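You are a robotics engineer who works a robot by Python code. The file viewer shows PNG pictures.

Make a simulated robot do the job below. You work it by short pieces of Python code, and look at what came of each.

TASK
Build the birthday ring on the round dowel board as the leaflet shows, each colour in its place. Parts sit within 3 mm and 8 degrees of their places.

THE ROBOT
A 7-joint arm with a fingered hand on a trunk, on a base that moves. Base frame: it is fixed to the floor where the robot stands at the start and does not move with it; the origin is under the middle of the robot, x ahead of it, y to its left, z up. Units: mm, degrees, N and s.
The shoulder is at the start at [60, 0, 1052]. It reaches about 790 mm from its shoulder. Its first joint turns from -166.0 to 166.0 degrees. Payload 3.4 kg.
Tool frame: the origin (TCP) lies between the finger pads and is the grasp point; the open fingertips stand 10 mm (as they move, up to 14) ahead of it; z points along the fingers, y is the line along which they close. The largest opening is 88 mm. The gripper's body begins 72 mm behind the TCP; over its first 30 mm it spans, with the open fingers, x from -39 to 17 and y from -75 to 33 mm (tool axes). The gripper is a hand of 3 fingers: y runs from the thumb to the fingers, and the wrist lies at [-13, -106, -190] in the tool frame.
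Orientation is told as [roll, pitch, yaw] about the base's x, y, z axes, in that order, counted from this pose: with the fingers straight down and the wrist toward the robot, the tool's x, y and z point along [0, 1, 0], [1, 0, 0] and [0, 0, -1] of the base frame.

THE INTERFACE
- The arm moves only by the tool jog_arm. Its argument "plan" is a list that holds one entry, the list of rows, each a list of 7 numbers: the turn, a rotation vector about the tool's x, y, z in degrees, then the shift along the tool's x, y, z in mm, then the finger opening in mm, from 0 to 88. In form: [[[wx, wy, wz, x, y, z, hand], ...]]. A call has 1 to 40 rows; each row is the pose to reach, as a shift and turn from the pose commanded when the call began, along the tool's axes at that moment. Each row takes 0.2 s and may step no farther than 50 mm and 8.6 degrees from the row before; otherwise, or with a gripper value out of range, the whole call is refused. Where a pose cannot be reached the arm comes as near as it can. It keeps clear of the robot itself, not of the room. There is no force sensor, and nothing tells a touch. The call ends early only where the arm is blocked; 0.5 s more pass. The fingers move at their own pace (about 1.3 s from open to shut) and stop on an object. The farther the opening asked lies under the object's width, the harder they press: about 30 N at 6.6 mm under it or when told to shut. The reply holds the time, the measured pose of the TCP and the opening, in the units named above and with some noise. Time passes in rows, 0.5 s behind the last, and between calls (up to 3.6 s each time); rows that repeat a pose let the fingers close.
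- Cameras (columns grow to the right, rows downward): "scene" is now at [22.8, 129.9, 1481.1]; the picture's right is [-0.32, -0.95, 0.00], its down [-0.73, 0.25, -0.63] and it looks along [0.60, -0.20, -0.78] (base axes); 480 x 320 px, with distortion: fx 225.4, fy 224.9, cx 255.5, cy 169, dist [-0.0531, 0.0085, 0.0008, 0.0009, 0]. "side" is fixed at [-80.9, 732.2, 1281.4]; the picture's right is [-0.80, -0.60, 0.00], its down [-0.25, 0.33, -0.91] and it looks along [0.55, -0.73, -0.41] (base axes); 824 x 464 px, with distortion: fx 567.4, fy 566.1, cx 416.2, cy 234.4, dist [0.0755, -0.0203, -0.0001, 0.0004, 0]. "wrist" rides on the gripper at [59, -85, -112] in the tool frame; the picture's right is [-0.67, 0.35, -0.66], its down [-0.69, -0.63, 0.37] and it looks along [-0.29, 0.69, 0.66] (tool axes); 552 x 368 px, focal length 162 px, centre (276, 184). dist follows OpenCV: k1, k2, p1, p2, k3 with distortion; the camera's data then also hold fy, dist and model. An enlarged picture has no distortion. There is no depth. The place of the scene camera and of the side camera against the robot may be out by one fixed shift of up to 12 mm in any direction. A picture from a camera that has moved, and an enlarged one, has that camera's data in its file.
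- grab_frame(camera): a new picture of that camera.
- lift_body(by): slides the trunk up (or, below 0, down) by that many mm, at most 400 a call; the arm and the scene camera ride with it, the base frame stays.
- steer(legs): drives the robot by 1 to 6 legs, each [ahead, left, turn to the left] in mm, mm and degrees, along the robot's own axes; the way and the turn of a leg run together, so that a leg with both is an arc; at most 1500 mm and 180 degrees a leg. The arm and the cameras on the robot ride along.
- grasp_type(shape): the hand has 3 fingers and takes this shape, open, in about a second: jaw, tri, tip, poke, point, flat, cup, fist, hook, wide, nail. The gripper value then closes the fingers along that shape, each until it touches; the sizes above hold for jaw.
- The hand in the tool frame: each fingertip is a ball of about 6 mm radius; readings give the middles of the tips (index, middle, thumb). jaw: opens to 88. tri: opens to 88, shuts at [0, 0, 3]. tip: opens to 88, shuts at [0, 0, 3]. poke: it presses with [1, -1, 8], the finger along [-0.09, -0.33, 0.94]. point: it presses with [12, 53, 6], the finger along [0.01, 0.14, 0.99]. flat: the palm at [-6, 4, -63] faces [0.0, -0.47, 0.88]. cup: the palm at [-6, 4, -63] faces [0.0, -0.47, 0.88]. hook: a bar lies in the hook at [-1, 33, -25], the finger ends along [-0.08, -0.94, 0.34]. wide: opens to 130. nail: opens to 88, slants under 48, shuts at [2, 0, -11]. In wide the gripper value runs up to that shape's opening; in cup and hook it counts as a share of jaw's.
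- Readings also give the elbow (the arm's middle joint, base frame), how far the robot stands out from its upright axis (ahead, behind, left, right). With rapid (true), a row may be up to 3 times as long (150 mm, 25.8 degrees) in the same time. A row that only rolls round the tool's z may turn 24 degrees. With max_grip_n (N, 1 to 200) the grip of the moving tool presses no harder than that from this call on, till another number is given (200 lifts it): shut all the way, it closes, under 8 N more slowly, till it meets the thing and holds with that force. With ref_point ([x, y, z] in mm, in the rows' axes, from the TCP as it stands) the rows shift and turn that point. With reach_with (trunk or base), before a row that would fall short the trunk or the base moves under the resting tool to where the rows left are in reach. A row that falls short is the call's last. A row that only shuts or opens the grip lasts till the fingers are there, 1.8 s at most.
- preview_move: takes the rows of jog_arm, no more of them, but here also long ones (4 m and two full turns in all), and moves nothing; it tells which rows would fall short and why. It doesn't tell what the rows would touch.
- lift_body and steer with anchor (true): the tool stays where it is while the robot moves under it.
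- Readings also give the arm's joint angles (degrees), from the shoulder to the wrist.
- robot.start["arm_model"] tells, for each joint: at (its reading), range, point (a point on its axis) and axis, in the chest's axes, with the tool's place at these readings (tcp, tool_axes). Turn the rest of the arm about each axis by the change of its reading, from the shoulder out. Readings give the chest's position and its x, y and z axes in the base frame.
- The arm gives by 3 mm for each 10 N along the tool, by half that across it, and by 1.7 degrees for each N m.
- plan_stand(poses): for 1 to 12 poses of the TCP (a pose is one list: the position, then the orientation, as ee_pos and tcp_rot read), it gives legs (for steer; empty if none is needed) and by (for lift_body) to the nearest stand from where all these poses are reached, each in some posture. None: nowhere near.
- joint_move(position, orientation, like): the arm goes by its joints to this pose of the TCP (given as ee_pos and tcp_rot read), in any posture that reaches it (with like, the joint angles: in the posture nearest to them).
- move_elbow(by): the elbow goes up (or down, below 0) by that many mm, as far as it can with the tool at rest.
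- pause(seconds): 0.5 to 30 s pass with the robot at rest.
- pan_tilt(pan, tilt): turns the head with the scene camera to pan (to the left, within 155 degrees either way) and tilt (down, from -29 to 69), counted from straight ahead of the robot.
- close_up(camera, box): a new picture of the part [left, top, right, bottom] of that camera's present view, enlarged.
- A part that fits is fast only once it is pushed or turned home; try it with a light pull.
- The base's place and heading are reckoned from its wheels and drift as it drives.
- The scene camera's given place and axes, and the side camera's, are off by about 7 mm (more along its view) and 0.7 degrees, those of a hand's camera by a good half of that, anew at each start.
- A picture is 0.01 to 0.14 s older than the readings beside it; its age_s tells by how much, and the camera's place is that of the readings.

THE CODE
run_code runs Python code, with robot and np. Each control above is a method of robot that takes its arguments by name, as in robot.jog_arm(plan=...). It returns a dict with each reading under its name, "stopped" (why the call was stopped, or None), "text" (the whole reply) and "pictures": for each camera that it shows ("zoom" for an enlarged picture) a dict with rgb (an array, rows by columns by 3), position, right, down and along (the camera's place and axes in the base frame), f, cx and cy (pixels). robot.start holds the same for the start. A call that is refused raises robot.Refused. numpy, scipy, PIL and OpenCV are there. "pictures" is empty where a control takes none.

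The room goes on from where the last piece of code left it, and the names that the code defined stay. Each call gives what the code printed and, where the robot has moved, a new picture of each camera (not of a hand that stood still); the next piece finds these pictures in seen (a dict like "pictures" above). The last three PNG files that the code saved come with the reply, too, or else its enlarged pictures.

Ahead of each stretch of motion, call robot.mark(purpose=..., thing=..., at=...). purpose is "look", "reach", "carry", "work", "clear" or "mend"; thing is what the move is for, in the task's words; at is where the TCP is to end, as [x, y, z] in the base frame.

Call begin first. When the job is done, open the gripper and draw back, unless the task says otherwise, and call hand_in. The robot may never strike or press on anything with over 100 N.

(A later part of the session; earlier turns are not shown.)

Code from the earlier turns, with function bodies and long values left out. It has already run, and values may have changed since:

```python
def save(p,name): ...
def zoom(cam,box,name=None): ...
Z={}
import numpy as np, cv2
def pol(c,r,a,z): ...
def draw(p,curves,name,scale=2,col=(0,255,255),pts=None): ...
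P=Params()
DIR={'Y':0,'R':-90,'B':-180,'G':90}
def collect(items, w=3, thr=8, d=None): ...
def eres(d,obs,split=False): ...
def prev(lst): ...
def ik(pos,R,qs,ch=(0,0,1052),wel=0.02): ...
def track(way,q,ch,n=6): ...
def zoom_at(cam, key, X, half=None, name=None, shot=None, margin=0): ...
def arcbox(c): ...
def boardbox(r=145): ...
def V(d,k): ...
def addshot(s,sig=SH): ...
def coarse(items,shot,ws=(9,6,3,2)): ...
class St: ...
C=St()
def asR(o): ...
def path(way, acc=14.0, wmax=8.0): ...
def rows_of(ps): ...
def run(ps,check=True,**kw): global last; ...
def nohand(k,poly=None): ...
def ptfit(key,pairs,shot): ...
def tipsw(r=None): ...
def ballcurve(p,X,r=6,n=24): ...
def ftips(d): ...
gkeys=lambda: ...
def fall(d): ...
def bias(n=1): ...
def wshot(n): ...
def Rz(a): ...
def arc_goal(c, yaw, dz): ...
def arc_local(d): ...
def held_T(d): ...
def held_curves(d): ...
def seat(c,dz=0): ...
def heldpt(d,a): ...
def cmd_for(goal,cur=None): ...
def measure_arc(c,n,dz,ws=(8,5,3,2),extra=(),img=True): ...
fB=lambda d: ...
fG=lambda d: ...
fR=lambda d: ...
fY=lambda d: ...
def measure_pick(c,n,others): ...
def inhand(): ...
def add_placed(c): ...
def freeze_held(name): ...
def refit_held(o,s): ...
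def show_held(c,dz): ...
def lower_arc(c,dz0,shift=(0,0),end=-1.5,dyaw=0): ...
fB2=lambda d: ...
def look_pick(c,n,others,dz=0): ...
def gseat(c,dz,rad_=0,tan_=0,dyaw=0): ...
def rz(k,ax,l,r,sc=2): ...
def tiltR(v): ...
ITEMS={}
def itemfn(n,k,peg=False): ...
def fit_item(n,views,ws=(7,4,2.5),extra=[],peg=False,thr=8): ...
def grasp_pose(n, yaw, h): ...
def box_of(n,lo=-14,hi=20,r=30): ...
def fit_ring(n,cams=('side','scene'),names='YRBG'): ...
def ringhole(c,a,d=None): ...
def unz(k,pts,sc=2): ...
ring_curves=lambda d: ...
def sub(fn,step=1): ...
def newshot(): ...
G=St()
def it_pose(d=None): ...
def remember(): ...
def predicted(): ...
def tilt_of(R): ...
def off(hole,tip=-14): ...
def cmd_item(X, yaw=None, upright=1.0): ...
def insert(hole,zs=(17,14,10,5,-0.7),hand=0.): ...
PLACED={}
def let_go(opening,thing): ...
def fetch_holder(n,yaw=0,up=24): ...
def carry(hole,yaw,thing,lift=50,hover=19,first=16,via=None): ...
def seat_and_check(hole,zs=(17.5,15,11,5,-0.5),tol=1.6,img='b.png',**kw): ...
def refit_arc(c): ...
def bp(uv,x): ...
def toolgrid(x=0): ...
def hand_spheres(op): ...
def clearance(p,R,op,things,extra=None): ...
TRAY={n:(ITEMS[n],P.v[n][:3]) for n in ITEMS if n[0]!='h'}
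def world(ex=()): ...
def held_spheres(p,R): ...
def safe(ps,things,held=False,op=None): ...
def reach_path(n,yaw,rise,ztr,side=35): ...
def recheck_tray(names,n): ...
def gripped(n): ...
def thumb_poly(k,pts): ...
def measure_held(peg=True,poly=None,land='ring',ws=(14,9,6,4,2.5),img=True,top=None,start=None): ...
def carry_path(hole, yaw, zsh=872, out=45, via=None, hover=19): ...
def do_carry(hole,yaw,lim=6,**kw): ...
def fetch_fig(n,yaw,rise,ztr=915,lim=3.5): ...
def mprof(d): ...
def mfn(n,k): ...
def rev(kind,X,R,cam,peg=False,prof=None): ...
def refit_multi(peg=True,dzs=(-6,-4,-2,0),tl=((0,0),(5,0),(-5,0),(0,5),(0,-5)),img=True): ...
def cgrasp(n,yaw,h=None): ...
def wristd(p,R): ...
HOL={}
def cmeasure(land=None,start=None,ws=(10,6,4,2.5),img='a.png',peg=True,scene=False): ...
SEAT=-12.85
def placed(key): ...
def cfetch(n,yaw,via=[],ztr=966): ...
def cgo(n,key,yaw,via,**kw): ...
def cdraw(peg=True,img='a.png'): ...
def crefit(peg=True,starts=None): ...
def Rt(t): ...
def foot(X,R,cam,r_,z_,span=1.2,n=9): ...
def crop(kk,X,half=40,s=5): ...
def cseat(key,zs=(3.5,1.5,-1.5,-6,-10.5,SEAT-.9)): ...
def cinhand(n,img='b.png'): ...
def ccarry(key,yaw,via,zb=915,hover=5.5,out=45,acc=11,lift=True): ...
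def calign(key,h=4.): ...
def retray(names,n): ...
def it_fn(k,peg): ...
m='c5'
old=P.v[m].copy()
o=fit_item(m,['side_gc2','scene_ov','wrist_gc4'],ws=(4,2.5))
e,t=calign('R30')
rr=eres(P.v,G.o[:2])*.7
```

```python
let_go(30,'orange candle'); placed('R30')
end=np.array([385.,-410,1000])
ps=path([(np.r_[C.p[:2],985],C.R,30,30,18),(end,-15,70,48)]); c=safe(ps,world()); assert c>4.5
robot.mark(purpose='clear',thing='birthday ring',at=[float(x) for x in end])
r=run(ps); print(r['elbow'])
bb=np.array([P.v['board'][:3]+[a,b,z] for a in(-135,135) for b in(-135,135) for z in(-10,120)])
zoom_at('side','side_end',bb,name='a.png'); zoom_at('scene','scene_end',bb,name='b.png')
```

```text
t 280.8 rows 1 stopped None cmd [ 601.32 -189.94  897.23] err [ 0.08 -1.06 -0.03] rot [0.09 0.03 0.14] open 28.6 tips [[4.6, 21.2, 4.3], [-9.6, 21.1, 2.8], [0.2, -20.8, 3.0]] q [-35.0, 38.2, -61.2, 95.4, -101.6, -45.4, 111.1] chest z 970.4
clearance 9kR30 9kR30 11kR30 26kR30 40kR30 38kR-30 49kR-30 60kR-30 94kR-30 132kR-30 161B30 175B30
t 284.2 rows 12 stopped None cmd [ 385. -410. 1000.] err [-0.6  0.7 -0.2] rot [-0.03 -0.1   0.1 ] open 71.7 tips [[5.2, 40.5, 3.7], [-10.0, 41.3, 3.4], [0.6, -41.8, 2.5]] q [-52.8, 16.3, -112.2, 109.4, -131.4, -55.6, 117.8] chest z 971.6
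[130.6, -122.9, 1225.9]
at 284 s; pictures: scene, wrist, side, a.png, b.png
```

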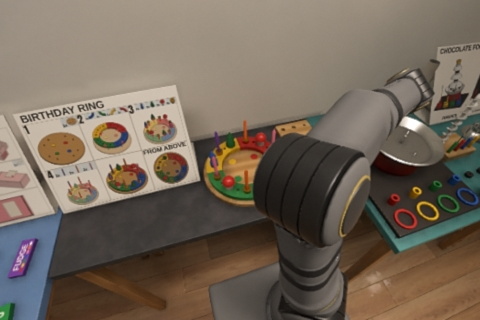

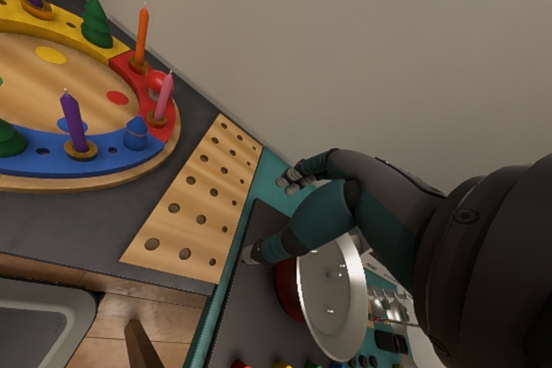

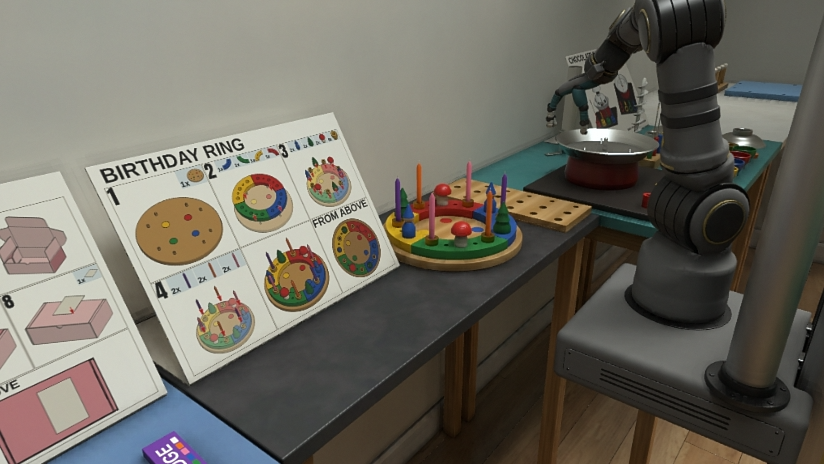

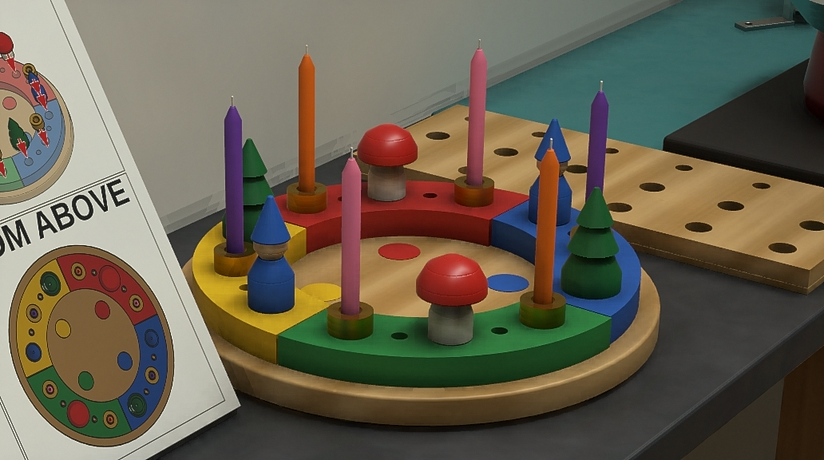

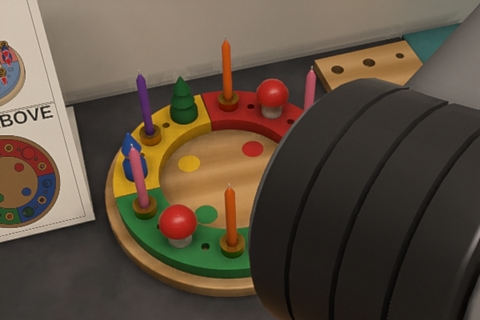

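```python
n,s=newshot(); Z['wrist_end']=zoom('wrist',[0,0,250,167]); Z['wrist_end']['shot']=s
for w in(5,3,2):
    ol=collect([('wrist_end',ring_curves,.8)],w); P.solve([s],lambda d:eres(d,ol),loss='cauchy',nfev=6)
zoom_at('scene','scene_end',np.array([P.v['board'][:3]+[a,b,z] for a,b in((-120,0),(120,0),(0,120),(0,-90)) for z in(10,125)]))
b=P.v['board']
def nominal(key): return pol(b,105,b[3]+DIR[key[0]]+int(key[1:]),b[2]+P.v['thick'][0])
allc=[]
for key,(kind,X) in PLACED.items():
    kk=key[1:] if kind=='candle' else key; m='F'+key; ITEMS[m]=kind
    nom=nominal(kk)+([0,0,12+SEAT] if kind=='candle' else 0)
    P.add(m,np.r_[X,0,0],np.array([1.5,1.5,1.5,3,3])) if hasattr(P,'add') else None
    P.v[m]=np.r_[X,0,0].astype(float); P.prior[m]=(P.v[m].copy(),np.array([1.5,1.5,1.5,3,3]))
    Xh=X; views=['side_end']+(['scene_end'] if kk not in('B0','B30','R-30','B-30') else [])+(['wrist_end'] if kk in('B0','B30','R-30','R30','Y-30') else [])
    if kk=='B0' and kind=='holder': views=['wrist_end']
    its=[(k_,itemfn(m,k_),.6) for k_ in views]
    for w in(3.5,2.2):
        o=collect(its,w,6); P.solve([m],lambda d:eres(d,o),loss='cauchy',nfev=8)
    rr=eres(P.v,o)*.6; print(f'{kind:7s}{kk:5s} off nominal',np.round(P.v[m][:3]-nom,1),'tilt',np.round(P.v[m][3:],1),'inl %.2f'%np.mean(abs(rr)<.8),len(rr))
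    allc+=itemfn(m,'side_end')(P.v)
print({c:np.round(P.v['p'+c],2) for c in 'RYGB'})
draw(V(P.v,'side_end'),allc+ring_curves(P.v),'a.png',1.8); save(Z['wrist_end'],'b.png'); save(Z['scene_end'],'c.png')
```

```text
holder B0    off nominal [ 1.5  0.2 -1.3] tilt [ 0.4 -0.7] inl 0.89 64
holder G30   off nominal [-0.5 -1.1  0.1] tilt [-0.2 -0.2] inl 0.94 122
holder G-30  off nominal [-0.8 -0.3  0.1] tilt [-0.1 -0.2] inl 0.89 129
holder R-30  off nominal [-1.1  0.9  0.1] tilt [0.7 0.2] inl 0.86 127
holder Y0    off nominal [ 0.  -0.1  0.1] tilt [-0.3  0.6] inl 0.90 117
holder R30   off nominal [ 0.3 -0.5  0. ] tilt [-0.1 -0.1] inl 0.84 183
tree   B-30  off nominal [ 0.9 -1.   0. ] tilt [-0.1 -0. ] inl 0.98 113
gnome  B30   off nominal [-0.7 -1.2  0.3] tilt [0.1 0.1] inl 0.96 147
mush   G0    off nominal [-0.2 -0.1  0.8] tilt [-0.3 -0.3] inl 0.94 132
tree   Y-30  off nominal [-0.1  0.9  0.1] tilt [ 0.1 -0.2] inl 0.84 264
gnome  Y30   off nominal [-0.5 -0.6  0.3] tilt [0.1 0.1] inl 0.95 163
mush   R0    off nominal [ 0.2 -0.1  0.6] tilt [ 0.1 -0.1] inl 0.95 130
candle G-30  off nominal [-0.6 -0.4  0.3] tilt [-0.  -0.1] inl 1.00 132
candle Y0    off nominal [ 0.4 -0.2 -0.1] tilt [-0.1 -0. ] inl 0.88 126
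candle R-30  off nominal [-0.9  0.6  0.1] tilt [0.1 0. ] inl 1.00 130
candle G30   off nominal [-0.2 -0.9  0.2] tilt [-0.1 -0.1] inl 0.98 131
candle B0    off nominal [ 0.9 -0.1 -0.1] tilt [0.1 0. ] inl 0.98 120
candle R30   off nominal [ 0.2 -0.2 -0.3] tilt [0.1 0.1] inl 0.99 197
{'R': array([-0.36,  0.39, -0.93]), 'Y': array([-0.23,  0.33, -0.06]), 'G': array([-0.45, -0.46, -0.19]), 'B': array([ 0.22, -0.44, -0.49])}
at 284 s; pictures: a.png, b.png, c.png
```

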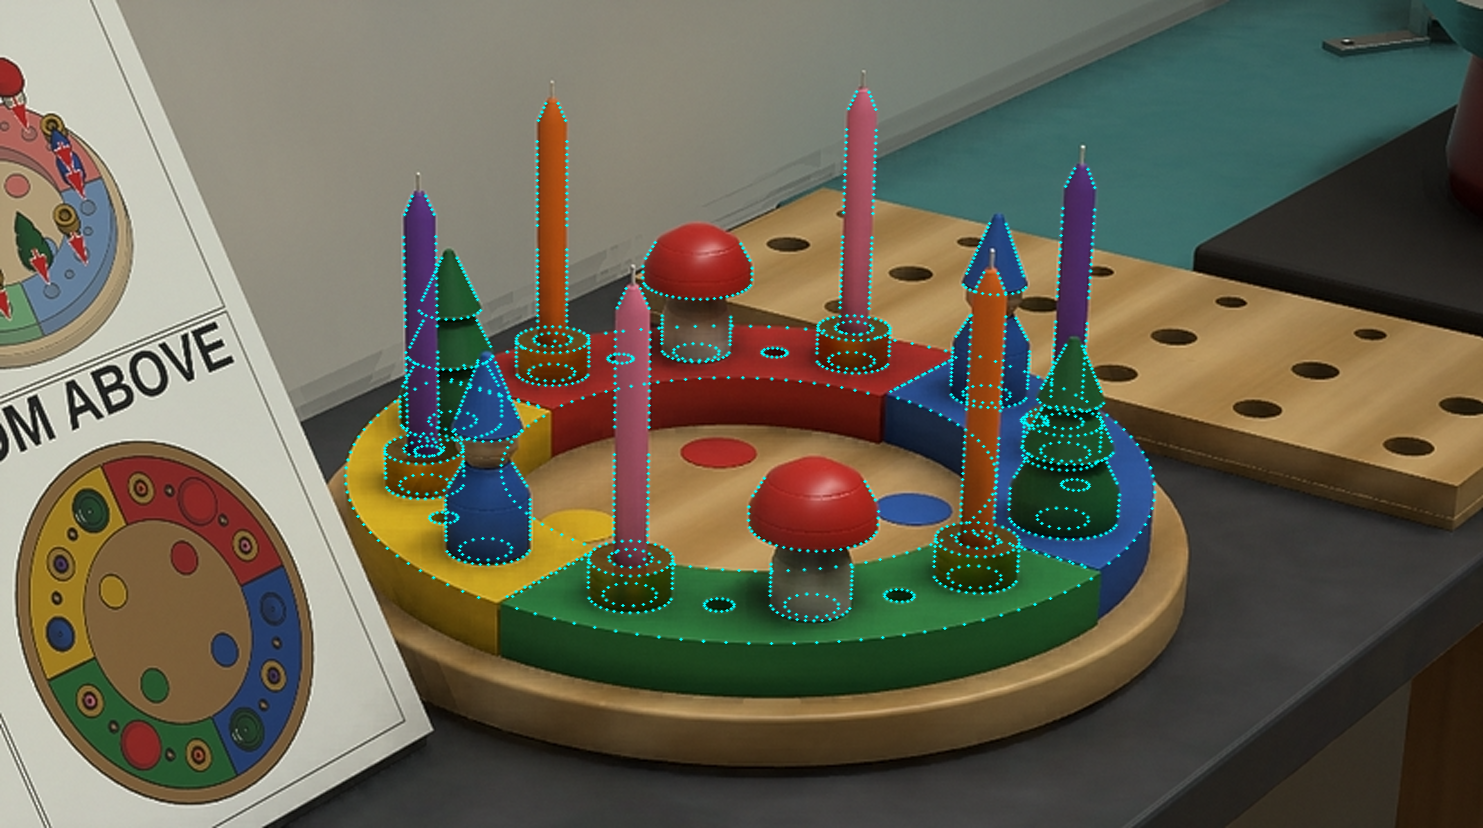

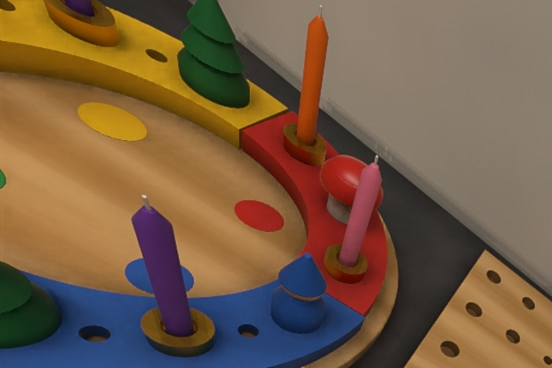

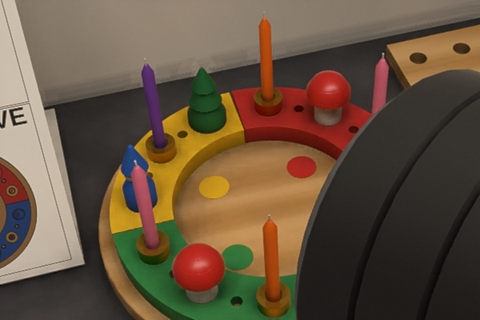

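Request:
hand_in()

```text
Handed in.
```

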